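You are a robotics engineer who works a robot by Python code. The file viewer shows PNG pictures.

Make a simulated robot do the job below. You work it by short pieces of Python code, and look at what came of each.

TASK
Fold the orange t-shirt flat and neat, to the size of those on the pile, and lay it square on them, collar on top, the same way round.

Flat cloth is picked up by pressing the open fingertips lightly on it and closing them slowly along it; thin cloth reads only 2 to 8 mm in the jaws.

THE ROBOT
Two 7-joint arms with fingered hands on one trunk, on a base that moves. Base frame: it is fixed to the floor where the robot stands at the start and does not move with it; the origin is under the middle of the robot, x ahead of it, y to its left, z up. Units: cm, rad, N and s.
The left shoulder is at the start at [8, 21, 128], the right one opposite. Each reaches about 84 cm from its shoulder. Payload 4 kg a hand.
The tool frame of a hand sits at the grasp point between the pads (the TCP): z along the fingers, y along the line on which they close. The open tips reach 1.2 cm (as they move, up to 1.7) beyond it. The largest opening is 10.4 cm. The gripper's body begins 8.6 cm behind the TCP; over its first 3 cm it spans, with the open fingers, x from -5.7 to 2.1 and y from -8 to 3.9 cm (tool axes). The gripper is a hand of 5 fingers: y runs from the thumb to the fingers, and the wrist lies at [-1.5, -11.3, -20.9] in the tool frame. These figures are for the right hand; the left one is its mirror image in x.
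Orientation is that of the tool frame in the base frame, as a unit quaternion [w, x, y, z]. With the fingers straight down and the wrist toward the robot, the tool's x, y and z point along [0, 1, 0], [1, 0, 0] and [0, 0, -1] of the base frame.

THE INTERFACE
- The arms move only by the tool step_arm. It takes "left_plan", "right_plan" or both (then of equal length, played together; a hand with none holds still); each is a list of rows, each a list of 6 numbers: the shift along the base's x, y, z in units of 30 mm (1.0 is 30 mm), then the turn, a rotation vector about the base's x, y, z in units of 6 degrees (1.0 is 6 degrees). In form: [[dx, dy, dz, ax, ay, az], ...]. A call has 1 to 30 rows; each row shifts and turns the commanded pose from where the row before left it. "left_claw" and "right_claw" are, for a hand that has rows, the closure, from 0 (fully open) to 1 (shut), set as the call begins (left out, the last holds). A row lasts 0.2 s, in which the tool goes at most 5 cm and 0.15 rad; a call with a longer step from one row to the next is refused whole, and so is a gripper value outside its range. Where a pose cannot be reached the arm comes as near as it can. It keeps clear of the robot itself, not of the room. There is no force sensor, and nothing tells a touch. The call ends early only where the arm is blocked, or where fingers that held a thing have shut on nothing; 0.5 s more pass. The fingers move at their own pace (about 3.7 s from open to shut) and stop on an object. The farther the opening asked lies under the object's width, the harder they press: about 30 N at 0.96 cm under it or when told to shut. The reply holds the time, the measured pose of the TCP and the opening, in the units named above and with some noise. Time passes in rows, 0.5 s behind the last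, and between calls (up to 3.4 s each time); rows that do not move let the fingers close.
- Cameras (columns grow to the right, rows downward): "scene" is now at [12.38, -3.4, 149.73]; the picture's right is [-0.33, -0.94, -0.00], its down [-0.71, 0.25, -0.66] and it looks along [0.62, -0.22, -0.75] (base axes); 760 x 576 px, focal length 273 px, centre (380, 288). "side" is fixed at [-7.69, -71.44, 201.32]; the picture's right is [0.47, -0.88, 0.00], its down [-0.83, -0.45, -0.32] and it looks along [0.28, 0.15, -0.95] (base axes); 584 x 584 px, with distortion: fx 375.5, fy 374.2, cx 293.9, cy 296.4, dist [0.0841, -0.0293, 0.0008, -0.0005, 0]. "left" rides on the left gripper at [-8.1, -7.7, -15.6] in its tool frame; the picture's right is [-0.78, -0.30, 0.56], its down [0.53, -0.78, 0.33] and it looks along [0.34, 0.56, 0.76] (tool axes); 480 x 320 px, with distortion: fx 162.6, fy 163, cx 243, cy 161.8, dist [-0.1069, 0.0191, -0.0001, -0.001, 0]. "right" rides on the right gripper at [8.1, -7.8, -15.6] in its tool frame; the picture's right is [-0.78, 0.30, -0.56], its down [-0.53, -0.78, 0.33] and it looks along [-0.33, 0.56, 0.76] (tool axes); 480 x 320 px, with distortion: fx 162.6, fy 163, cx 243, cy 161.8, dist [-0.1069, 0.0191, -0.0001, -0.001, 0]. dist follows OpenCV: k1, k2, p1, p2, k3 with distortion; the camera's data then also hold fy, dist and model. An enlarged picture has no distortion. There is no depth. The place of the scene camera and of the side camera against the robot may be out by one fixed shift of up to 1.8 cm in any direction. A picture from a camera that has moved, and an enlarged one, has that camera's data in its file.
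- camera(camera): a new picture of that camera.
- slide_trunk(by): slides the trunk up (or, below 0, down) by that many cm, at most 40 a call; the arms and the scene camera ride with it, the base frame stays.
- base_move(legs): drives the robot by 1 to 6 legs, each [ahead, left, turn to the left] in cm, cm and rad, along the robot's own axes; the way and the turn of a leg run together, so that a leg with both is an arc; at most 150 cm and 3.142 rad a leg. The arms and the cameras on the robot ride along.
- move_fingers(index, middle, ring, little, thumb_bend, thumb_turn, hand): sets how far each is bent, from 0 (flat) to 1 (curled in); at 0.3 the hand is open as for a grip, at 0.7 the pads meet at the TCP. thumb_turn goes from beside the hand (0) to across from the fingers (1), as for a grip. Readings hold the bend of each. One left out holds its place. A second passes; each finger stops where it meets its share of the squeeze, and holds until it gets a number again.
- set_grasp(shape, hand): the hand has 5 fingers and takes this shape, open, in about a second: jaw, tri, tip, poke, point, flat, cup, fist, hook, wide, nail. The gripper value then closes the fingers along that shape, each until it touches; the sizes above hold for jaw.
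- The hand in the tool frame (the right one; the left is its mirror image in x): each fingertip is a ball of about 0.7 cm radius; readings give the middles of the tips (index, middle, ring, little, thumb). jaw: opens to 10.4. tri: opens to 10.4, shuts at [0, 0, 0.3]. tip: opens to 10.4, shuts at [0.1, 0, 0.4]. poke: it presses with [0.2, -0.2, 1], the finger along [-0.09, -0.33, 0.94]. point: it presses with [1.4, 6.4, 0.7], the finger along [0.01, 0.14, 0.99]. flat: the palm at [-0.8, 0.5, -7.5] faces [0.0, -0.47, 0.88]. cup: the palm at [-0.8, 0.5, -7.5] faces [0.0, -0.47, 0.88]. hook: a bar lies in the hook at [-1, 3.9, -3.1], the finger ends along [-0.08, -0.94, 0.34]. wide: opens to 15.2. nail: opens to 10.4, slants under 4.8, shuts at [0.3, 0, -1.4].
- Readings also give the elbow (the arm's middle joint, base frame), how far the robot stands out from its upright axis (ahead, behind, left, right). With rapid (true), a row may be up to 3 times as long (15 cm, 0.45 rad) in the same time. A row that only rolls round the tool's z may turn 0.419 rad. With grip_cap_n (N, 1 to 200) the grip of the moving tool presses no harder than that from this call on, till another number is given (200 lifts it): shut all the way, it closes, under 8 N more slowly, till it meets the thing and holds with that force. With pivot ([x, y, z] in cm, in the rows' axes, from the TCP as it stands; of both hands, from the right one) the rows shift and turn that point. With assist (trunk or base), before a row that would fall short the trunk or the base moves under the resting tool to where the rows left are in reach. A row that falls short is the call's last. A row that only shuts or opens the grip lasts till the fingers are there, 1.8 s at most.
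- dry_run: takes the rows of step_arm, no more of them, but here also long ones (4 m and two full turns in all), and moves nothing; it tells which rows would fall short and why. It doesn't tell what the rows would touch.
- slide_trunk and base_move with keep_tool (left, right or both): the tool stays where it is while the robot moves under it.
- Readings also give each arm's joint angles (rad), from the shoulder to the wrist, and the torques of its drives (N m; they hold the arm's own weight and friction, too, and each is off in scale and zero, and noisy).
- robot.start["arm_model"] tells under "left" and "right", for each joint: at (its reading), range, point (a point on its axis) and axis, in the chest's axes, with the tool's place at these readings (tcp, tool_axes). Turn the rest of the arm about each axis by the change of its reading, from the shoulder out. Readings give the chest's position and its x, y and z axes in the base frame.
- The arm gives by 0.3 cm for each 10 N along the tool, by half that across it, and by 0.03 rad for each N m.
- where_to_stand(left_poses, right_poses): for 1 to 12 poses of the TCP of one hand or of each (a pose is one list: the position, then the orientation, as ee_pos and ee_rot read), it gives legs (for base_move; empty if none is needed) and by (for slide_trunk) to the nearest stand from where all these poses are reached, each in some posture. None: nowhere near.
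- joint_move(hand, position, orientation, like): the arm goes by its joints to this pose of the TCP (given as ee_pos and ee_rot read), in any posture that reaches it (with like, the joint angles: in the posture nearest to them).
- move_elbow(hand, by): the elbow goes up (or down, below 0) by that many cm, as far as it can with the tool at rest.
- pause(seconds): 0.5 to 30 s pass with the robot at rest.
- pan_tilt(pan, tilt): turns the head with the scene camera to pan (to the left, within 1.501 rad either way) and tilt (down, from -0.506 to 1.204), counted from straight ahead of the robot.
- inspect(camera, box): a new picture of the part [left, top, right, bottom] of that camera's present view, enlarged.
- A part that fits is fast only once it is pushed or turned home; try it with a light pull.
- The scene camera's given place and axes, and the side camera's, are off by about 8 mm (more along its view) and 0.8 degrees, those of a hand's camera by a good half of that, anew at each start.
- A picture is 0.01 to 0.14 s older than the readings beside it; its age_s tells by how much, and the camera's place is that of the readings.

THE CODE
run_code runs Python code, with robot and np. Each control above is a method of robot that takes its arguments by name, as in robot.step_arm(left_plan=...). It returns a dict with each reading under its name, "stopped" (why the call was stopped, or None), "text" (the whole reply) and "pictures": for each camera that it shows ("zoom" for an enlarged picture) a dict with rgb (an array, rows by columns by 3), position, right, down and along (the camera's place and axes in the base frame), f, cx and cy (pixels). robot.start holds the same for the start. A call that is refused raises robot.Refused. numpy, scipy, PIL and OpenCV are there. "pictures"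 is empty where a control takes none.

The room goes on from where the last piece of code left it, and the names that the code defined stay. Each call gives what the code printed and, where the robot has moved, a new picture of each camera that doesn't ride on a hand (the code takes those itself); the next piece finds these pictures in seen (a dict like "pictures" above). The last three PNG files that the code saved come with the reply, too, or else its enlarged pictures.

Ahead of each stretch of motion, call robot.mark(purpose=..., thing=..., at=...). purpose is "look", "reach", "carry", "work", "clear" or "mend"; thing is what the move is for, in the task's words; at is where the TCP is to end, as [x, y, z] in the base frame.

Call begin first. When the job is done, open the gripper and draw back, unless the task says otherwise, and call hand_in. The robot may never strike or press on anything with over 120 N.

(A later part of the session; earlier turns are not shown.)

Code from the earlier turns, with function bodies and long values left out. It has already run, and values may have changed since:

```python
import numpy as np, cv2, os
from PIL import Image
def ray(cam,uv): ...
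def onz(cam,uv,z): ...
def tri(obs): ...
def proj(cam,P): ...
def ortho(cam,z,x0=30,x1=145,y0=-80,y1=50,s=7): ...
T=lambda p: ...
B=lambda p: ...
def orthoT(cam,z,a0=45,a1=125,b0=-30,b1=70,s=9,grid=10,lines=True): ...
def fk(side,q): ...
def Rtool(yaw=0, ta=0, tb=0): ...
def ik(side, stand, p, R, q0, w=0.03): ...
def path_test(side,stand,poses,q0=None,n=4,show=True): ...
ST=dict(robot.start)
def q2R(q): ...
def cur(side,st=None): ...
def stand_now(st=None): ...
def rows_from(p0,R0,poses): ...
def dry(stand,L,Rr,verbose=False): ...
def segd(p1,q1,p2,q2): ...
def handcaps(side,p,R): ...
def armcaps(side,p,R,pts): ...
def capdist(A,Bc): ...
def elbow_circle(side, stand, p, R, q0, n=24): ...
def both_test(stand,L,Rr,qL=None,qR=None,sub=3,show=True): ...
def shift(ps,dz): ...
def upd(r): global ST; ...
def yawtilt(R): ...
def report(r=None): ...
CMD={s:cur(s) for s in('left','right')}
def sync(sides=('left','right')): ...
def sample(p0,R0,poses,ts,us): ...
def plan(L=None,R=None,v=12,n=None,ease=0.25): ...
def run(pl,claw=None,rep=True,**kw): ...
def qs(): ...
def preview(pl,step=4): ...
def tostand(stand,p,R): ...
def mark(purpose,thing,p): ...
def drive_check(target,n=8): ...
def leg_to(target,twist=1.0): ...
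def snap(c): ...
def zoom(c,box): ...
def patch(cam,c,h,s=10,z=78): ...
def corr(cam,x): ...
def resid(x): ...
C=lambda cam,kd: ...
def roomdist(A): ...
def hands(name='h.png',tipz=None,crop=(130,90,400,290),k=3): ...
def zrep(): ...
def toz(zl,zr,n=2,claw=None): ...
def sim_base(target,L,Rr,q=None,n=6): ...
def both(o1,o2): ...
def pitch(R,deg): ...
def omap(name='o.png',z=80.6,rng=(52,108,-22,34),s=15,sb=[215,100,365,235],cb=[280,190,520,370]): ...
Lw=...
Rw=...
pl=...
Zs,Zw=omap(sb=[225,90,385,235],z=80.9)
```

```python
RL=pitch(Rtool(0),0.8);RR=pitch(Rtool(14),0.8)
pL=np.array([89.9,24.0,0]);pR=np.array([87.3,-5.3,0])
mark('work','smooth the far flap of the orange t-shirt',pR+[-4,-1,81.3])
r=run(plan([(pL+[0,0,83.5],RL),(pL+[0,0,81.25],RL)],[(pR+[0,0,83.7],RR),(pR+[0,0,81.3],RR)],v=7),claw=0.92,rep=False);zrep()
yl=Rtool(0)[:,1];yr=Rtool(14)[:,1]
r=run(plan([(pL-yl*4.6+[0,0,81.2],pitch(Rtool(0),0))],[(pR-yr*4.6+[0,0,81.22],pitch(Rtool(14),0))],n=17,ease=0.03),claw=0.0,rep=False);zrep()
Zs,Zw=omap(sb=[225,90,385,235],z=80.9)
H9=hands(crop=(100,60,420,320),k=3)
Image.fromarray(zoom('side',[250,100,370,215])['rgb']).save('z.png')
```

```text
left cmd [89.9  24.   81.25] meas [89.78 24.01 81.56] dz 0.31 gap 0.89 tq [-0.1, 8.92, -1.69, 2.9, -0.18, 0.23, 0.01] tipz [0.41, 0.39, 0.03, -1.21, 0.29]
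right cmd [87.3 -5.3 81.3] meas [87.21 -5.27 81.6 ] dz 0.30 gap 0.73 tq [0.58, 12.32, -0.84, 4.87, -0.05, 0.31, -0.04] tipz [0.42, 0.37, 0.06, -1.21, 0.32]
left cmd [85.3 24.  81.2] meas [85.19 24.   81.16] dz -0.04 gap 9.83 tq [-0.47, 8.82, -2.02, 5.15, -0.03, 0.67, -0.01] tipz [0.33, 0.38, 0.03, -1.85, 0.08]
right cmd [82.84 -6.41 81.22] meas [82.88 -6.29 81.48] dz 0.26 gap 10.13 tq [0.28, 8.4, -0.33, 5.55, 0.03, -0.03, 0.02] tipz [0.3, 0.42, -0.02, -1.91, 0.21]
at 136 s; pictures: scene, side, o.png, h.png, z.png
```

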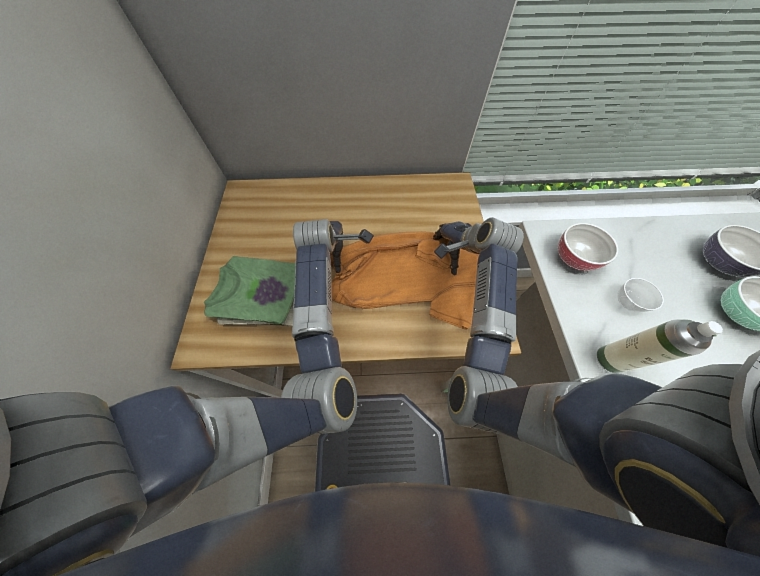

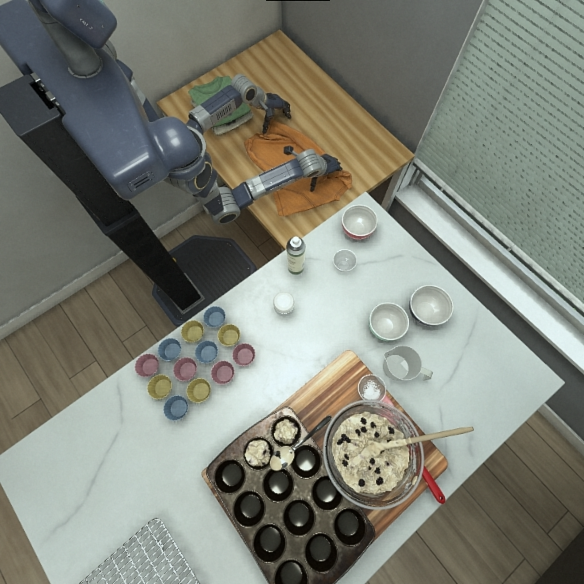

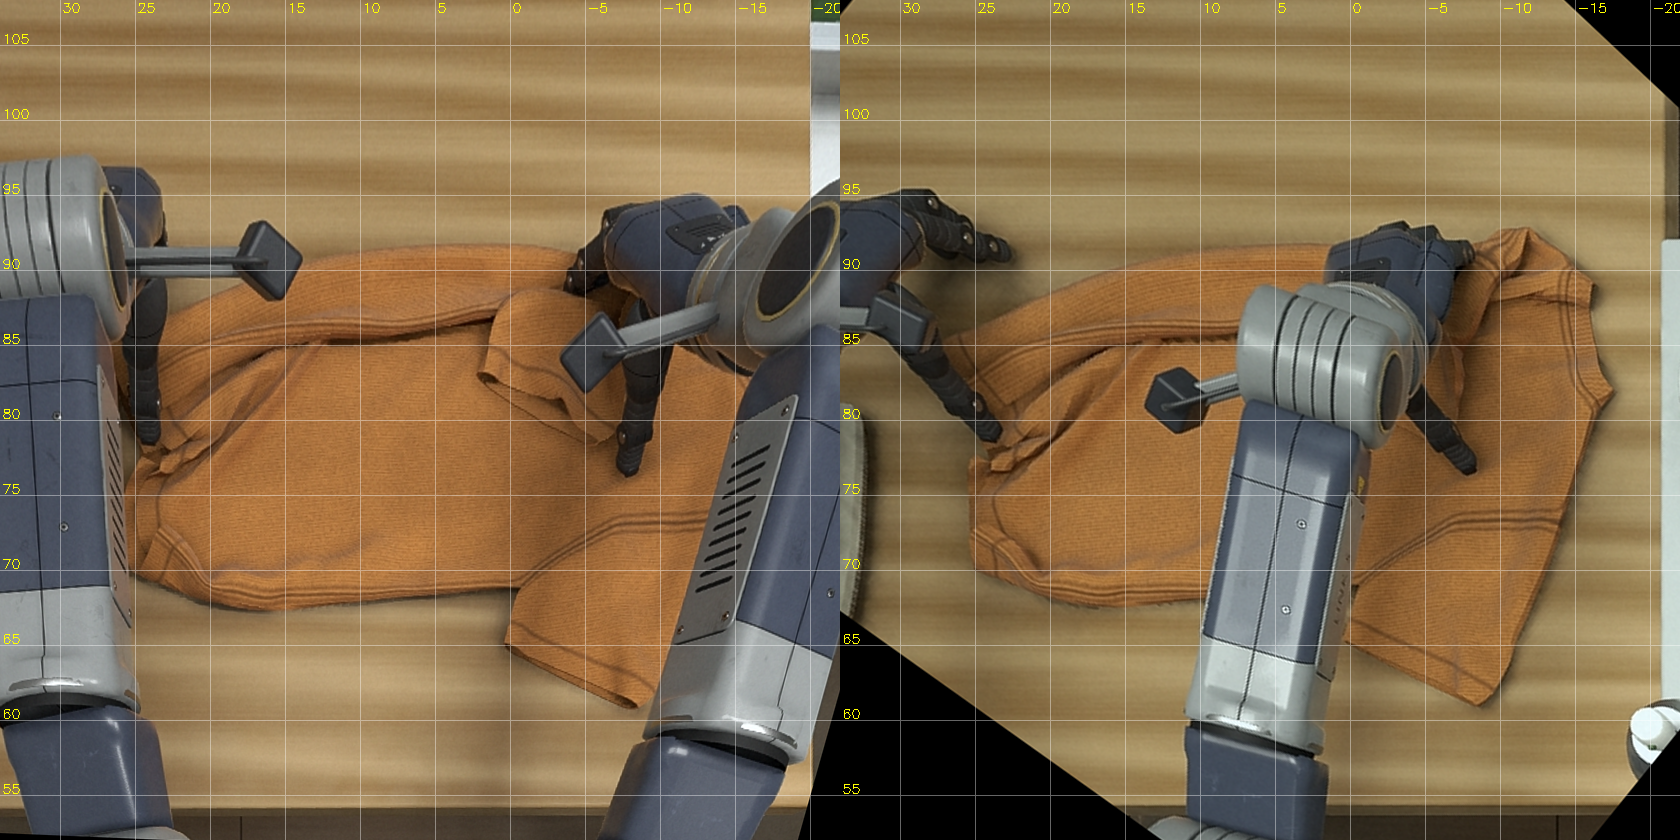

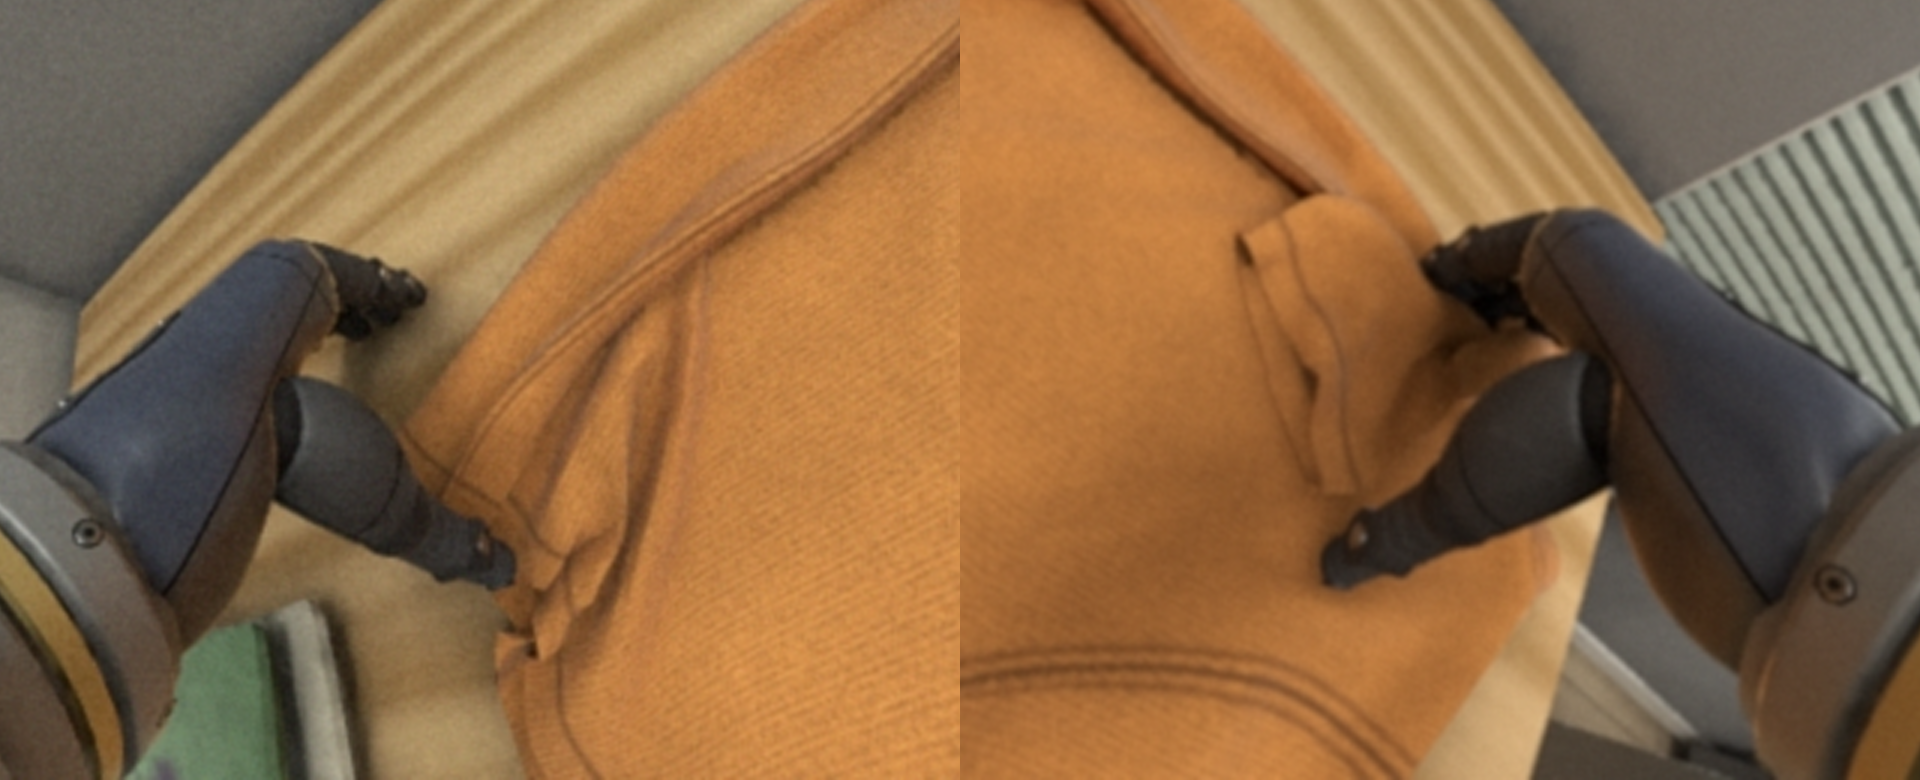

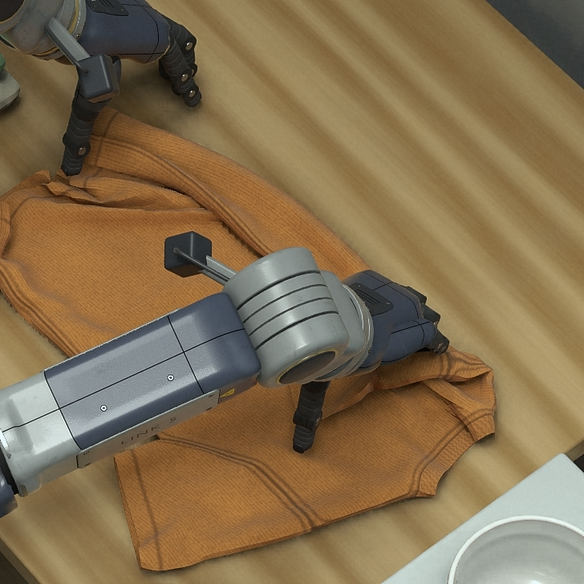

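```python
mark('mend','pleats in the orange t-shirt',(66,-6,86))
up=lambda s,d:(CMD[s][0]+[0,0,d],CMD[s][1])
r=run(plan([up('left',3.3)],[up('right',3.3)],n=3),rep=False)
pl=plan([((77,23.5,86),Rtool(-8,0,-22))],[((66,-6,86.5),Rtool(-12))],v=11);preview(pl)
```

```text
L [83. 24. 85.] e0.0 elb [40. 26. 98.] 23 upper-wall | R [77. -6. 85.] e0.0 elb [38. -4. 96.] 13 palm-counter | self 9 cam-cam q6 -1.0 -1.2
L [79. 24. 86.] e0.0 elb [34. 36. 96.] 22 upper-wall | R [69. -6. 86.] e0.0 elb [30. -9. 97.] 12 upper-counter | self 8 cam-cam q6 -0.8 -1.2
L [77. 24. 86.] e0.0 elb [33. 40. 97.] 18 upper-wall | R [66. -6. 86.] e0.0 elb [ 27. -11.  98.] 10 upper-counter | self 8 cam-cam q6 -0.7 -1.2
11 rows: every row is in reach
at 137 s; pictures: scene, side
```

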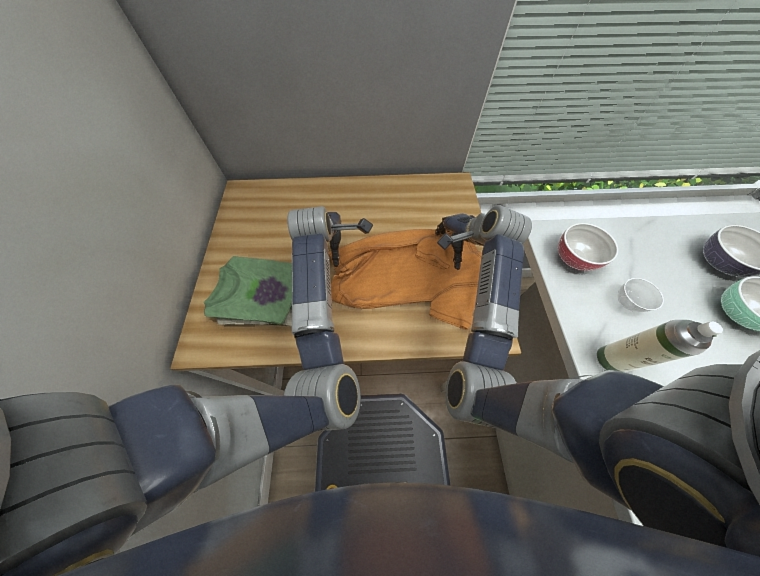

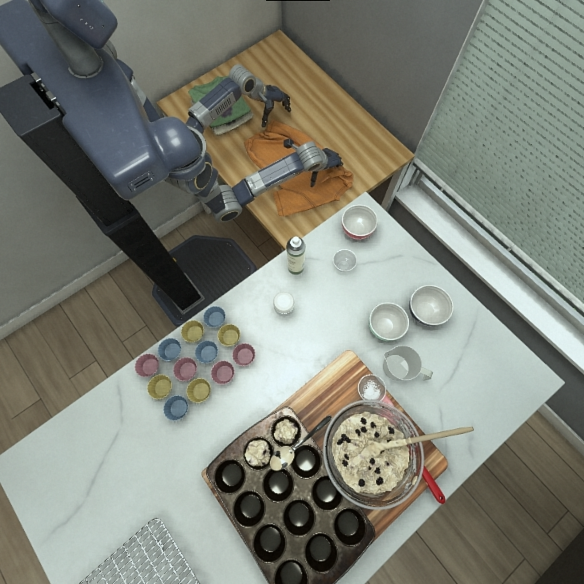

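```python
pl=plan([((76.5,23.5,85),Rtool(-8,0,-22))],[((65,-6,85),Rtool(-12))],v=9)
r=run(pl,claw=0.79)
Zs,Zw=omap(sb=[225,90,385,235],z=80.7)
H9=hands(crop=(100,60,420,320),k=3,tipz=80.5)
Image.fromarray(zoom('side',[235,110,315,190])['rgb']).save('z.png')
```

```text
left [76.45 23.51 84.93] yaw/tilt -8.4 21.7 gap 2.21 elbow [33. 43. 97.] q [-1.37 -0.22  0.84  1.77 -0.42 -0.73  0.66] room 16 upper-wall
right [64.99 -5.93 85.02] yaw/tilt -11.4 0.1 gap 2.21 elbow [ 25. -14.  99.] q [-0.63 -0.37  0.39  2.09 -0.17 -1.18  0.52] room 9 upper-counter
stand [ 28.1  14.3  -0.  126. ] self 8 cam-cam t 139.9
at 140 s; pictures: scene, side, o.png, h.png, z.png
```

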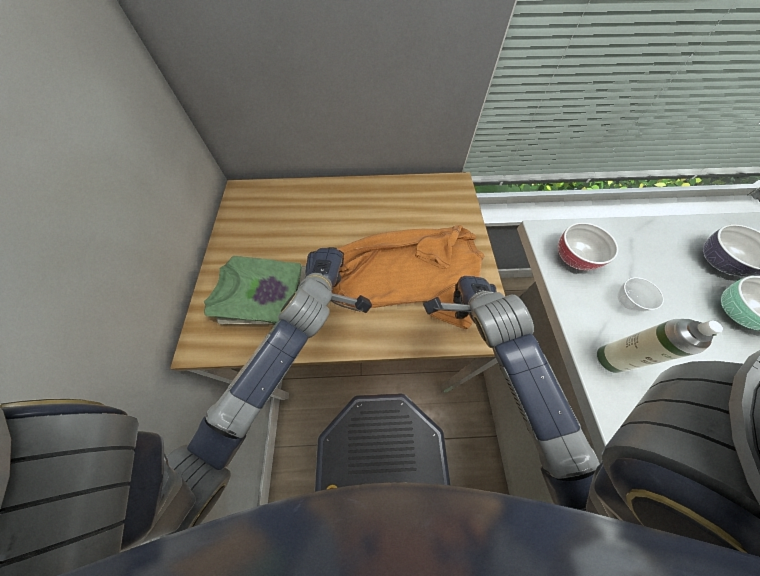

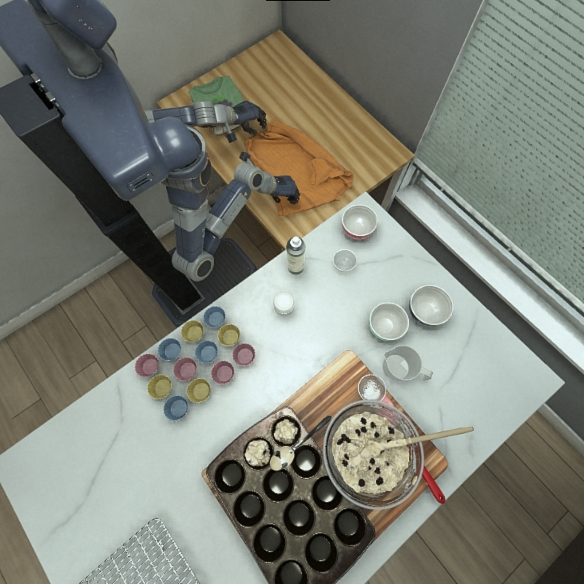

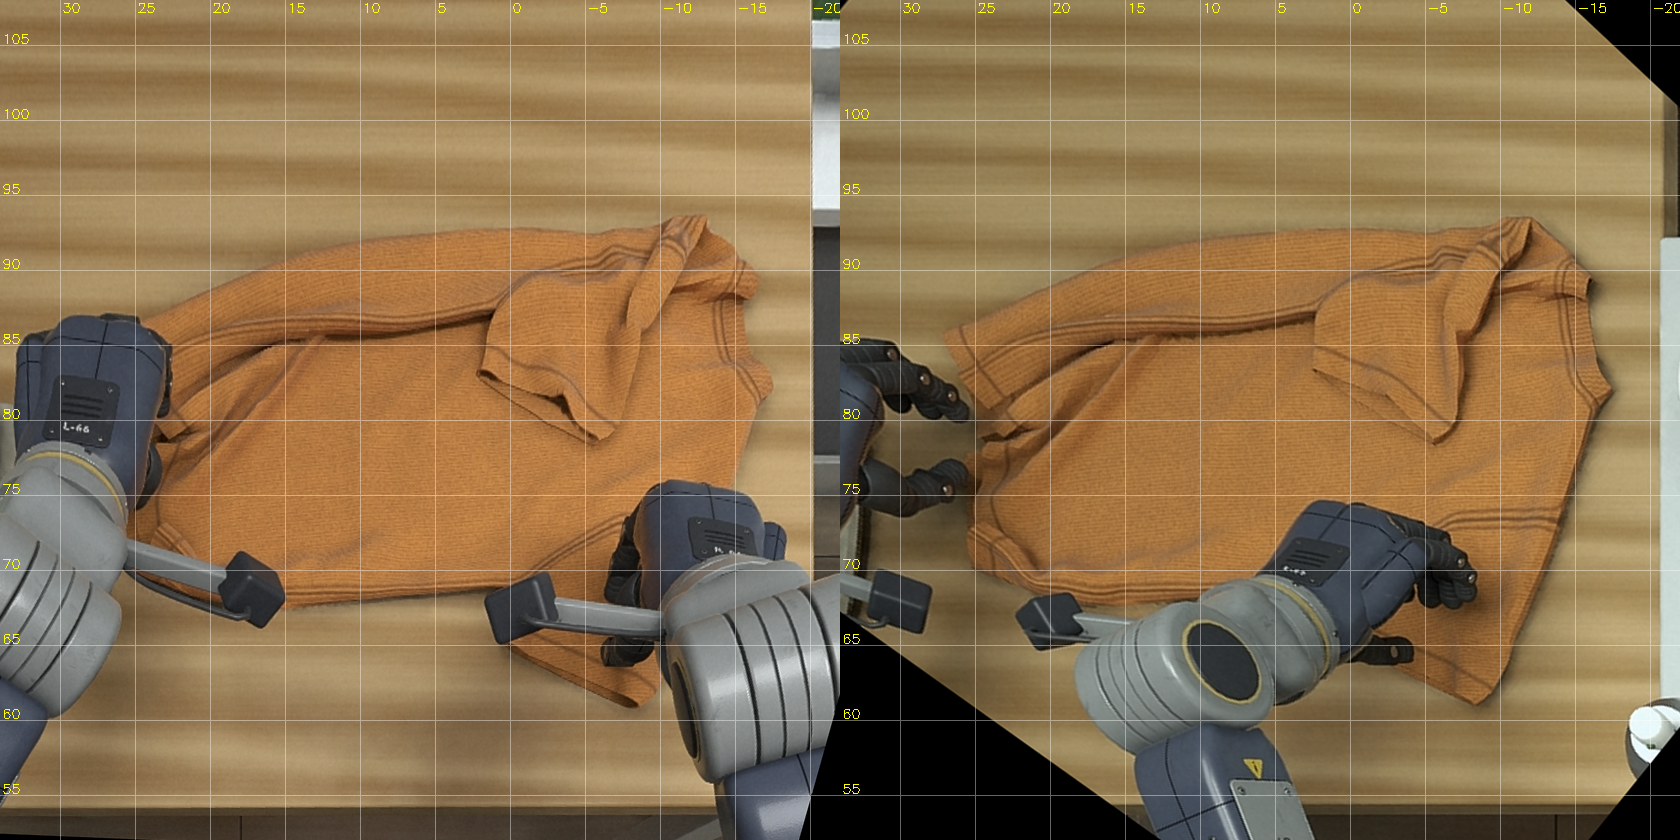

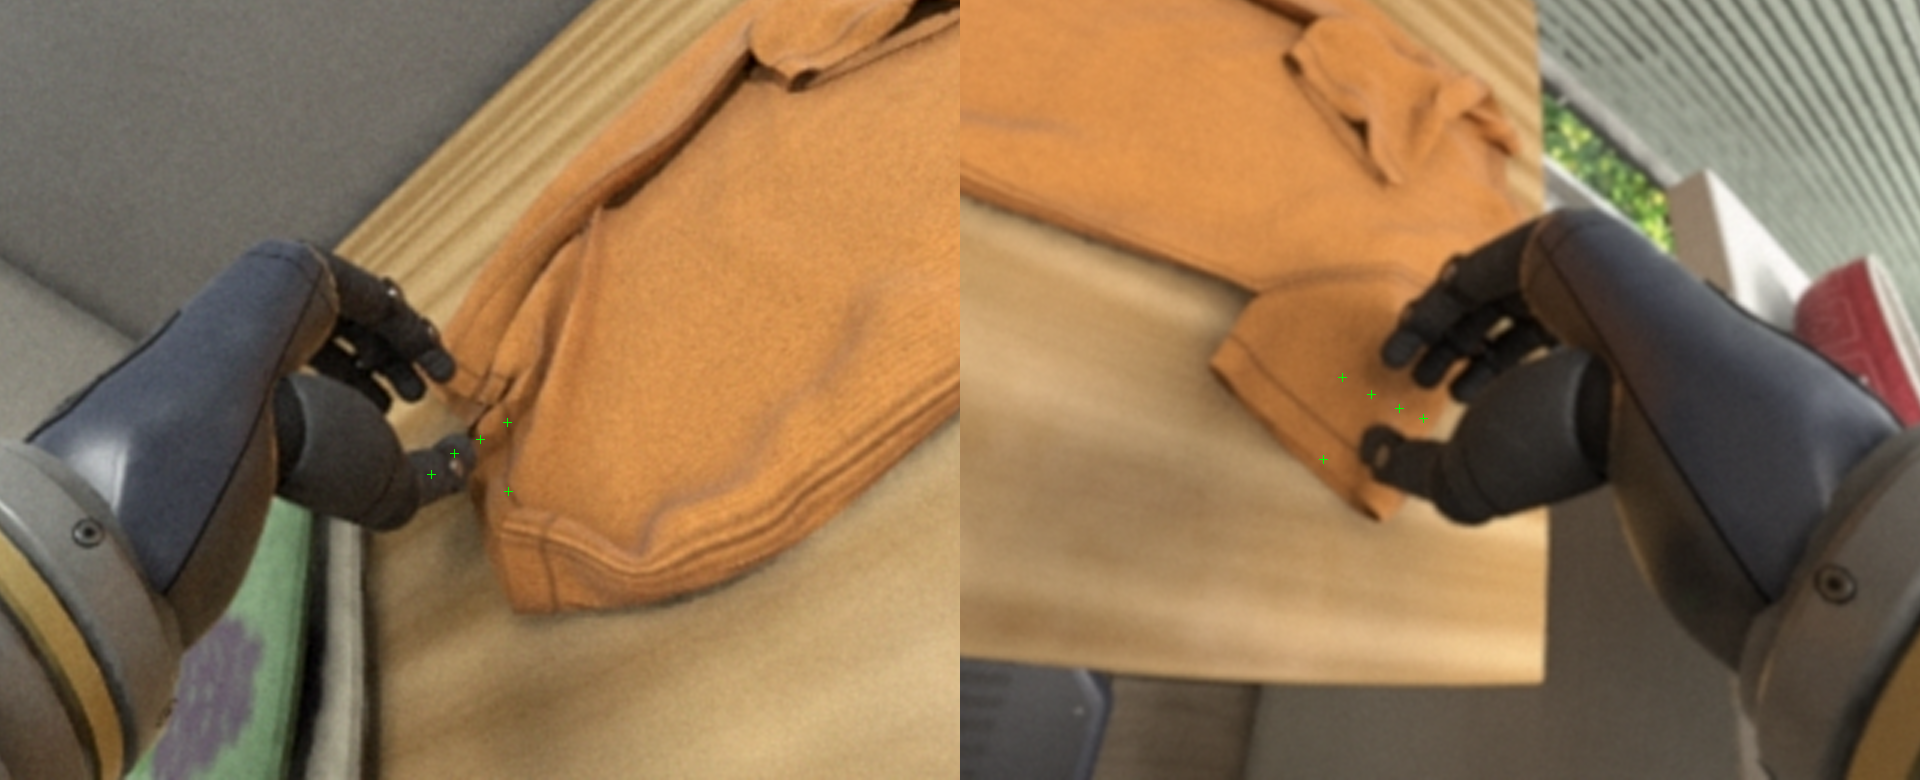

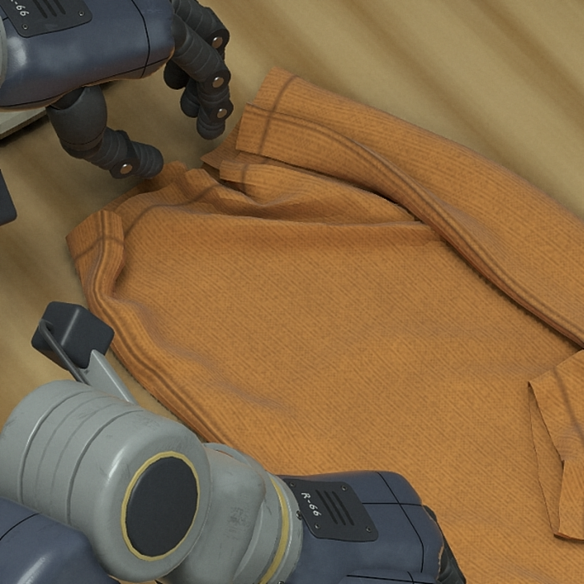

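```python
Rs=Rtool(-6,0,-22)
mark('mend','rolled corner of the orange t-shirt',(65.5,24.3,82.1))
pl=plan([((76.3,23.7,82.6),Rs),((75.3,23.8,82.06),Rs),((70,24,82.04),Rs),((65.5,24.3,82.04),Rs)],None,v=5);preview(pl,6)
r=run(pl);zrep()
Zs,Zw=omap(sb=[225,90,385,235],z=80.7)
H9=hands(crop=(100,60,420,320),k=3)
Image.fromarray(zoom('side',[220,110,310,200])['rgb']).save('z.png')
```

```text
L [75. 24. 82.] e0.0 elb [33. 44. 97.] 14 upper-wall | R [65. -6. 85.] e0.0 elb [ 26. -13.  99.] 9 upper-counter | self 9 cam-cam q6 -0.7 -1.2
L [69. 24. 82.] e0.0 elb [ 31.  49. 100.] 10 upper-wall | R [65. -6. 85.] e0.0 elb [ 26. -13.  99.] 9 upper-counter | self 9 cam-cam q6 -0.8 -1.2
L [66. 24. 82.] e0.0 elb [ 30.  51. 101.] 7 upper-wall | R [65. -6. 85.] e0.0 elb [ 26. -13.  99.] 9 upper-counter | self 11 cam-cam q6 -0.9 -1.2
18 rows: every row is in reach
left [65.34 24.29 82.05] yaw/tilt -6.3 21.9 gap 2.24 elbow [ 30.  51. 102.] q [-1.24 -0.55  0.3   1.9  -0.87 -0.87  1.32] room 7 upper-wall
right [64.96 -5.91 85.09] yaw/tilt -11.4 0.3 gap 2.21 elbow [ 25. -14.  99.] q [-0.63 -0.37  0.39  2.09 -0.17 -1.18  0.52] room 9 upper-counter
stand [ 28.1  14.3  -0.  126. ] self 11 cam-cam t 143.8
left cmd [65.5  24.3  82.04] meas [65.34 24.29 82.05] dz 0.01 gap 2.24 tq [-0.37, -2.54, 1.63, 5.52, -0.61, -0.02, 0.01] tipz [0.36, 0.4, 0.1, -1.22, 0.34]
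right cmd [65. -6. 85.] meas [64.96 -5.91 85.09] dz 0.09 gap 2.21 tq [-0.12, 0.95, 1.12, 7.78, -0.25, 0.68, 0.07] tipz [0.28, 0.35, 0.02, -1.2, 0.29]
at 144 s; pictures: scene, side, o.png, h.png, z.png
```

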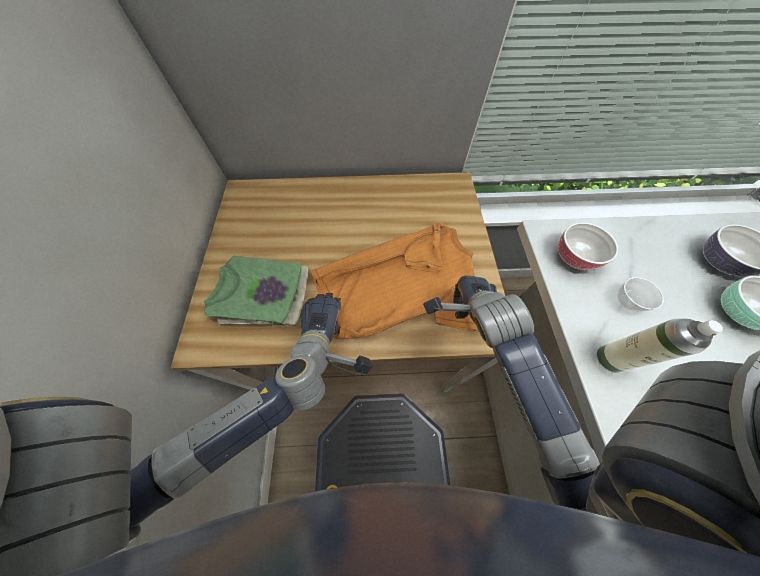

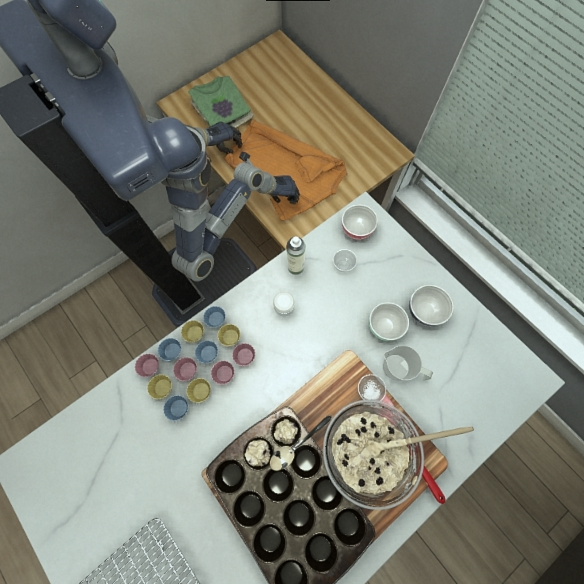

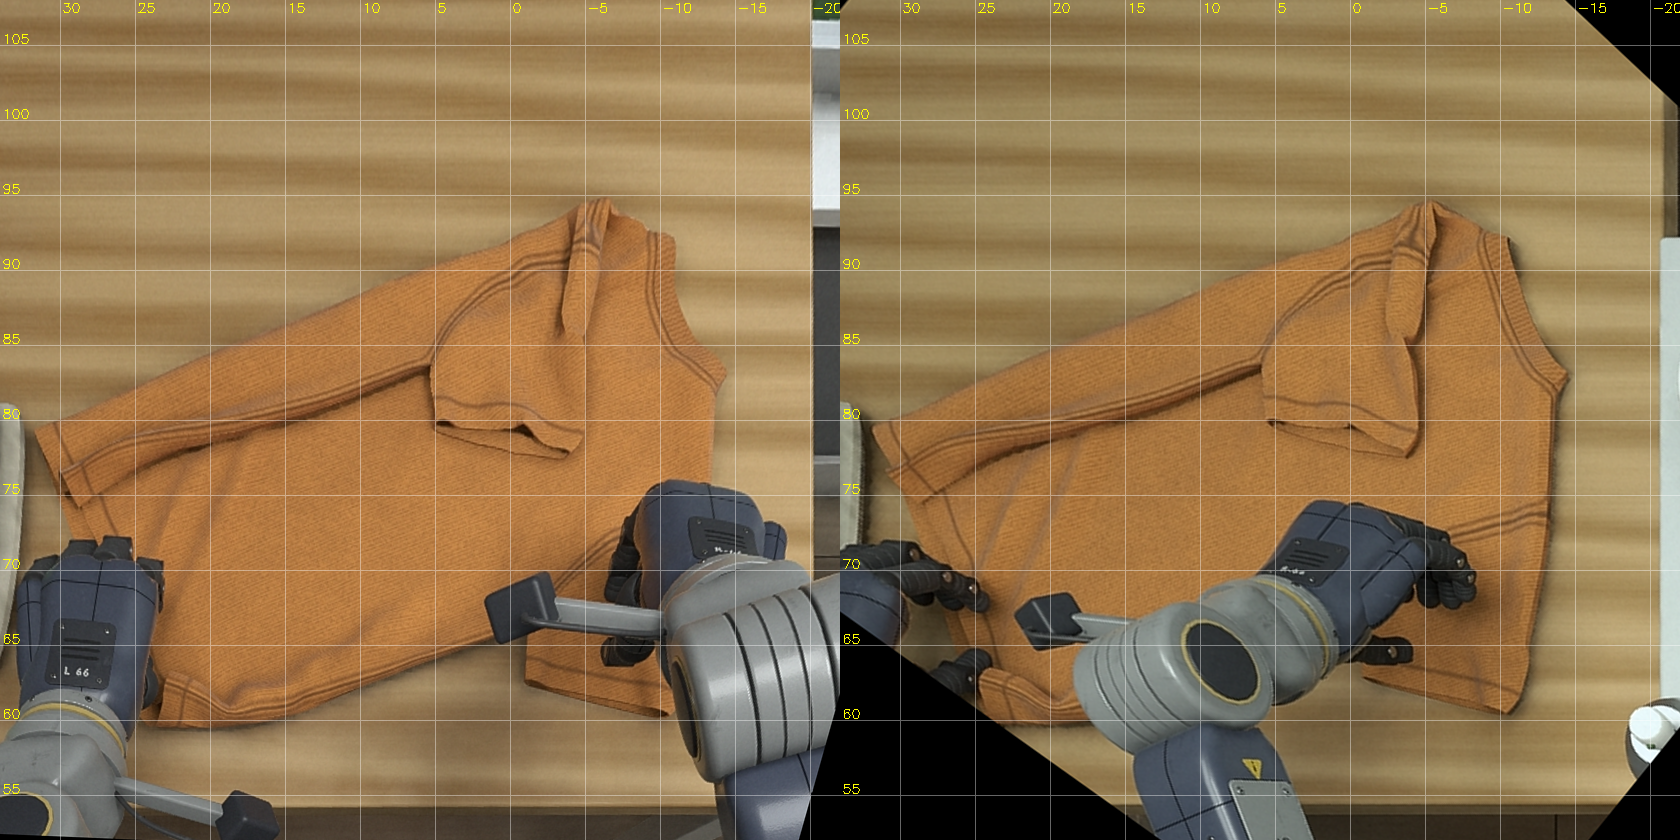

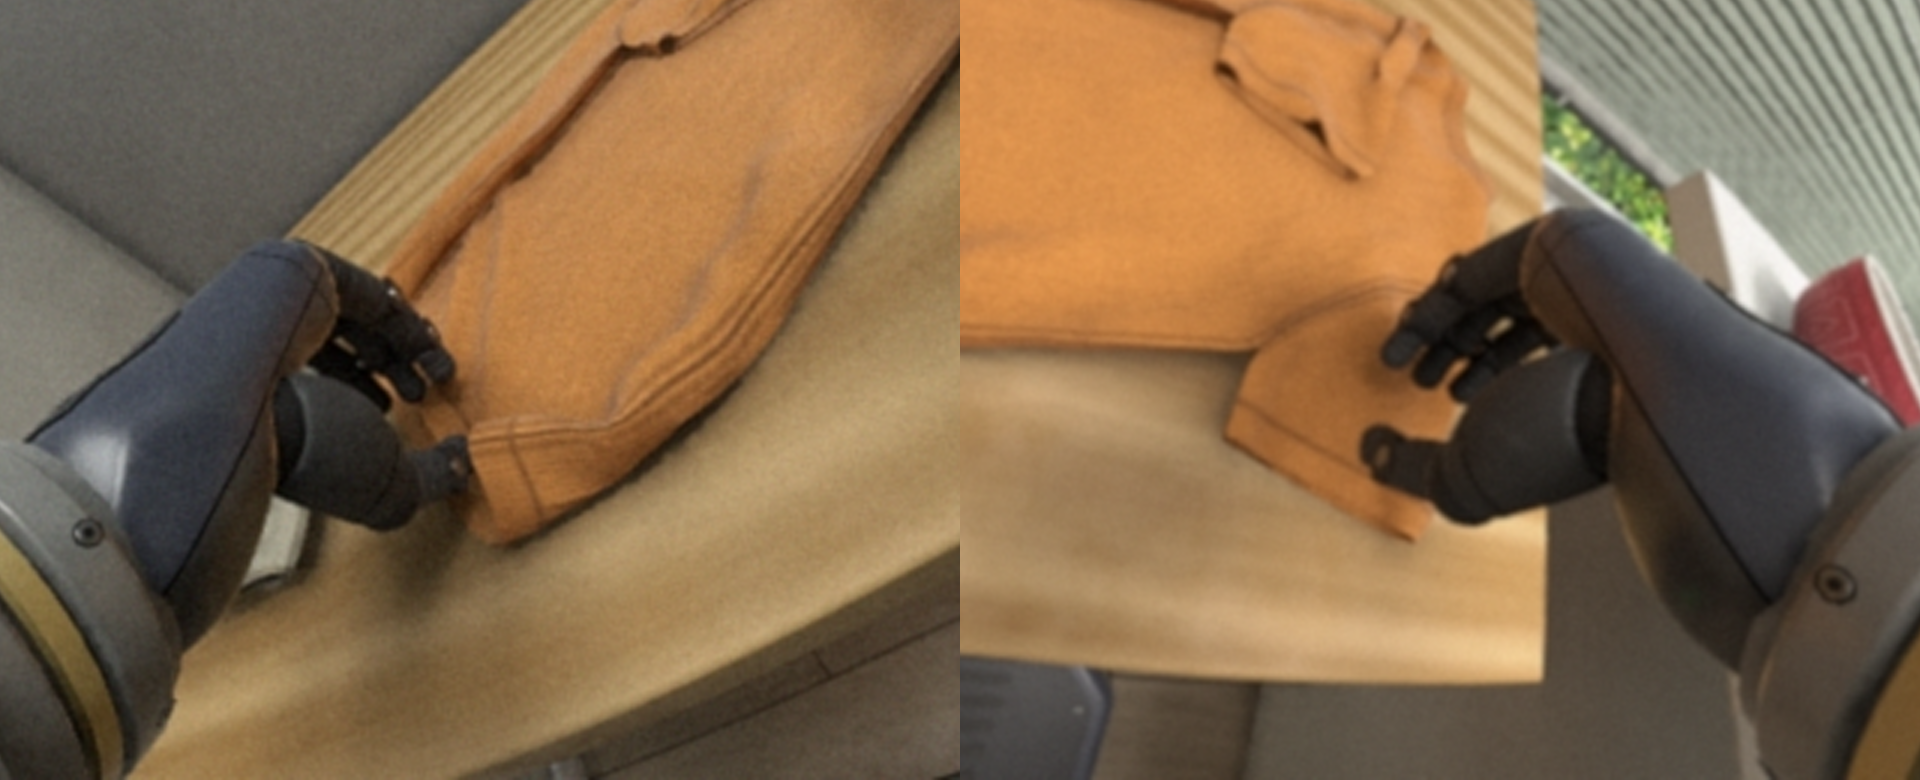

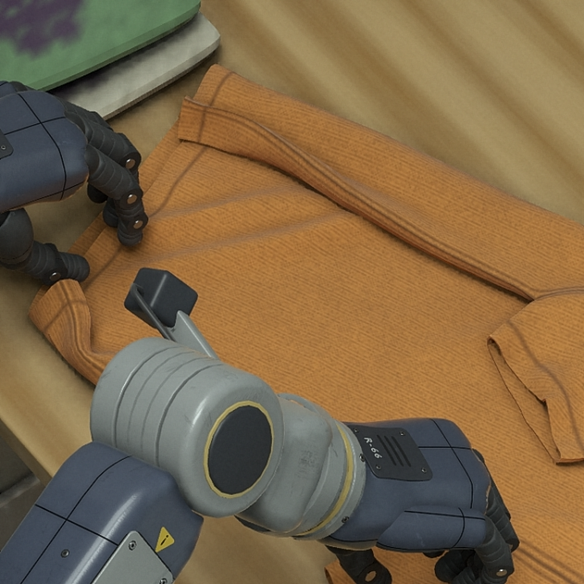

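```python
S3_=(19,12,0,126)
R15=Rtool(16);yv=R15[:,1]
p0=np.array([64.3,23.7,0])+yv*1.8
q=sim_base(S3_,(p0+[0,0,83],R15),CMD['right'])
Lw=[(p0+[0,0,83],R15),(p0+[0,0,81.1],R15),(p0-yv*4+[0,0,81.1],R15),((58,22,81.2),R15),((57.5,25,83),Rtool(0,0,10)),((63,25,85),Rtool(0,0,25)),((67.5,25,82.6),Rtool(0,0,40))]
Rw=[CMD['right'],CMD['right'],CMD['right'],((62.3,-8.5,81.2),Rtool(-10)),((49,-5,83),Rtool(-20,0,10)),((63,-5,93),Rtool(0,0,25)),((77,-5,83),Rtool(15,0,40))]
both_test(S3_,Lw,Rw,*q);
```

```text
L [66. 24. 83.] e0.0 elb [29. 36. 96.] 22 upper-wall | R [65. -6. 85.] e0.0 elb [ 26. -11.  97.] 10 upper-counter | self 4 cam-cam q6 -1.3 -1.2
L [66. 24. 83.] e0.0 elb [27. 31. 96.] 25 upper-wall | R [65. -6. 85.] e0.0 elb [25. -9. 96.] 12 upper-counter | self 4 cam-cam q6 -1.2 -1.2
L [66. 24. 83.] e0.0 elb [27. 31. 96.] 25 upper-wall | R [65. -6. 85.] e0.0 elb [25. -9. 96.] 12 upper-counter | self 4 cam-cam q6 -1.2 -1.2
L [66. 24. 81.] e0.0 elb [27. 31. 96.] 25 upper-wall | R [65. -6. 85.] e0.0 elb [25. -9. 96.] 12 upper-counter | self 5 cam-cam q6 -1.2 -1.2
L [62. 23. 81.] e0.0 elb [25. 35. 96.] 24 upper-wall | R [65. -6. 85.] e0.0 elb [25. -9. 96.] 12 upper-counter | self 4 cam-cam q6 -1.2 -1.2
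L [58. 22. 81.] e0.0 elb [23. 38. 97.] 20 upper-wall | R [62. -8. 81.] e0.0 elb [ 22. -11.  97.] 10 upper-counter | self 5 cam-cam q6 -1.3 -1.1
L [58. 25. 83.] e0.0 elb [23. 36. 96.] 22 upper-wall | R [49. -5. 83.] e0.0 elb [ 16. -17.  99.] 7 upper-counter | self 6 cam-cam q6 -1.4 -1.4
L [63. 25. 85.] e0.0 elb [34. 26. 98.] 25 upper-wall | R [63. -5. 93.] e0.0 elb [38. -4. 98.] 15 fing-counter | self 9 cam-cam q6 -1.7 -2.0
L [68. 25. 83.] e0.0 elb [ 43.  24. 102.] 25 upper-wall | R [77. -5. 83.] e0.0 elb [ 53.  -7. 111.] 14 palm-counter | self 12 cam-cam q6 -1.7 -1.4
at 144 s; pictures: none, as the robot has not moved
```

```python
Rp=pitch(Rtool(14),3.2);yv=Rtool(14)[:,1]
p0=np.array([64.3,23.7,0])+yv*1.8
r=run(plan([(CMD['left'][0]+[0,0,0.7],CMD['left'][1]),(p0+[0,0,83],Rp)],None,v=10),rep=False)
r=upd(robot.base_move(legs=[leg_to(S3_[:3])],keep_tool='both'));sync();report(r)
r=run(plan([(p0+[0,0,81.05],Rp)],None,n=3),rep=False);zrep();print(ST['left_fingertips'],ST['left_bend'])
H9=hands(crop=(150,110,370,270),k=4)
```

```text
left [66.08 24.2  82.94] yaw/tilt 14.3 3.2 gap 2.24 elbow [28. 30. 96.] q [-0.94  0.14  0.68  1.68 -0.36 -1.26  0.5 ] room 26 upper-wall
right [65.04 -5.95 85.04] yaw/tilt -11.9 0.0 gap 2.21 elbow [25. -9. 96.] q [-0.61  0.01  0.46  1.83 -0.23 -1.24  0.36] room 12 upper-counter
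stand [ 19.1  11.7   0.2 126. ] self 5 cam-cam t 149.2
left cmd [66.05 24.14 81.05] meas [66.09 24.17 81.36] dz 0.31 gap 2.31 tq [-0.98, 3.09, -0.52, 3.24, 0.03, 0.09, 0.05] tipz [0.31, 0.28, 0.1, -1.22, 0.34]
right cmd [65.04 -5.95 85.04] meas [64.95 -5.93 85.07] dz 0.03 gap 2.21 tq [-0.06, 7.59, 0.24, 7.11, -0.2, 0.78, 0.04] tipz [0.28, 0.35, 0.02, -1.2, 0.29]
[[-0.52, 1.76, 0.31], [1.17, 1.69, 0.28], [2.71, 1.97, 0.1], [4.34, 1.98, -1.22], [0.05, -1.91, 0.34]] [0.63, 0.63, 0.61, 0.62, 0.61, 1.0]
at 150 s; pictures: scene, side, h.png
```

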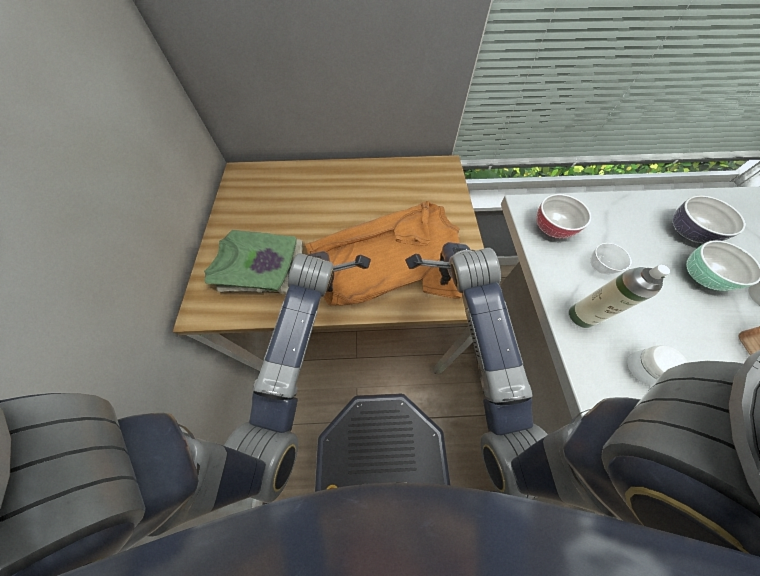

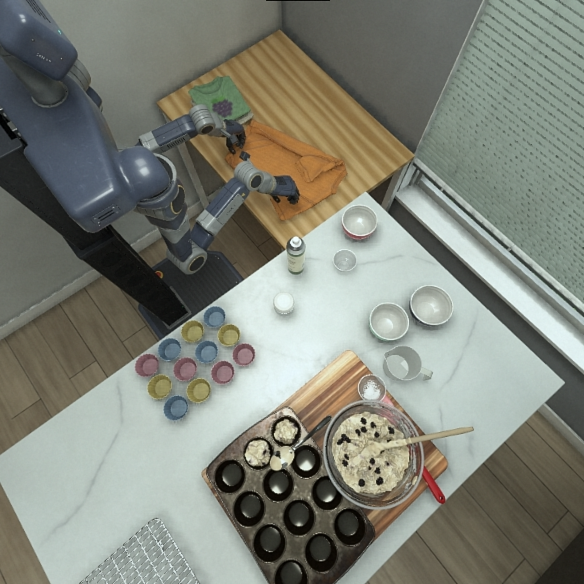

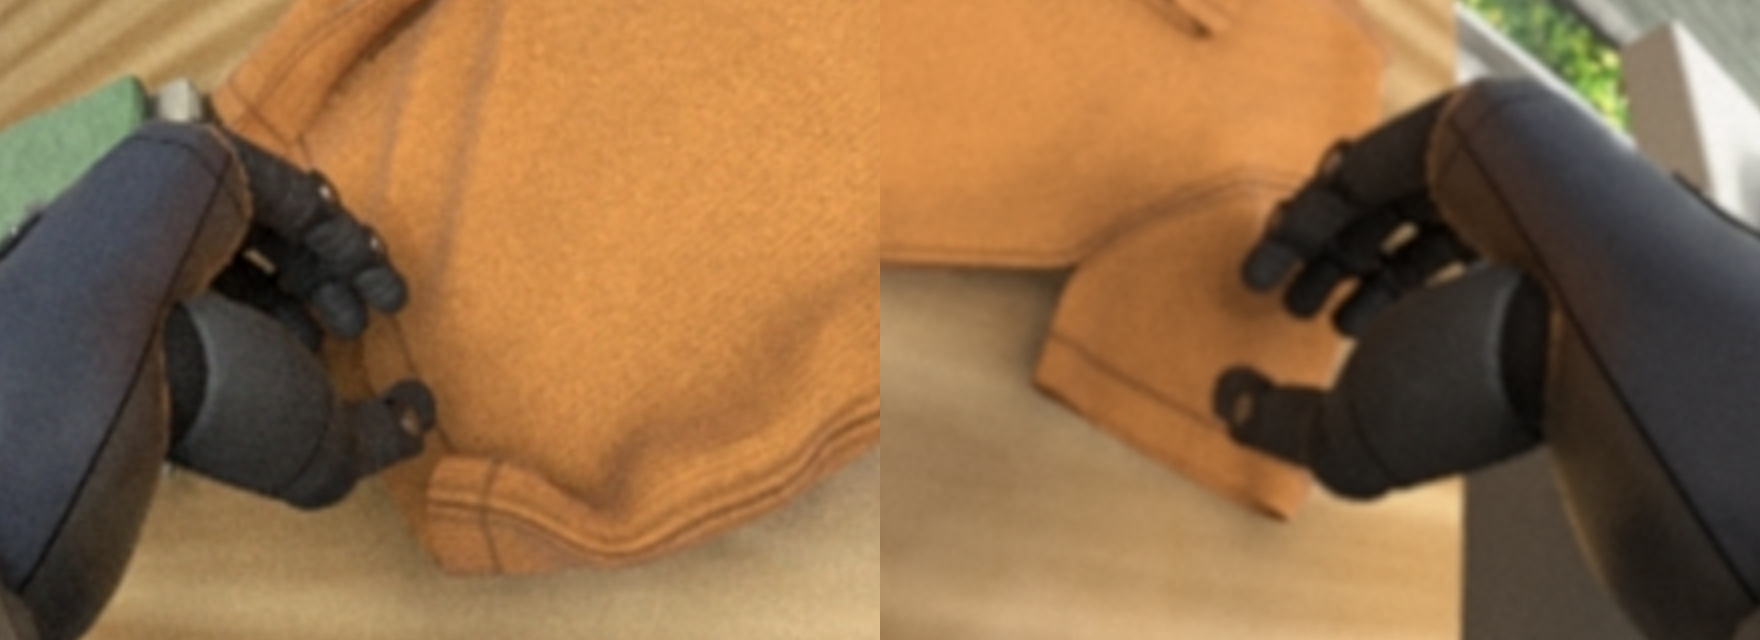

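```python
r=upd(robot.move_fingers(thumb_bend=0.18,hand='left'));print(ST['left_fingertips'],ST['left_bend'],ST['clock']);zrep()
H9=hands(crop=(150,130,370,310),k=4)
Image.fromarray(zoom('side',[215,115,295,195])['rgb']).save('z.png')
```

```text
[[-0.62, 1.71, 0.48], [1.07, 1.74, 0.32], [2.71, 1.97, 0.1], [4.34, 1.98, -1.22], [0.76, -6.72, -0.27]] [0.63, 0.62, 0.61, 0.62, 0.26, 1.0] 151.2
left cmd [66.05 24.14 81.05] meas [66.11 24.18 81.38] dz 0.33 gap 6.96 tq [-1.0, 2.97, -0.53, 3.3, 0.17, -0.05, -0.04] tipz [0.48, 0.32, 0.1, -1.22, -0.27]
right cmd [65.04 -5.95 85.04] meas [64.96 -5.93 85.07] dz 0.03 gap 2.21 tq [-0.15, 6.96, 0.17, 7.47, -0.18, 0.74, 0.06] tipz [0.28, 0.35, 0.02, -1.2, 0.29]
at 151 s; pictures: scene, side, h.png, z.png
```

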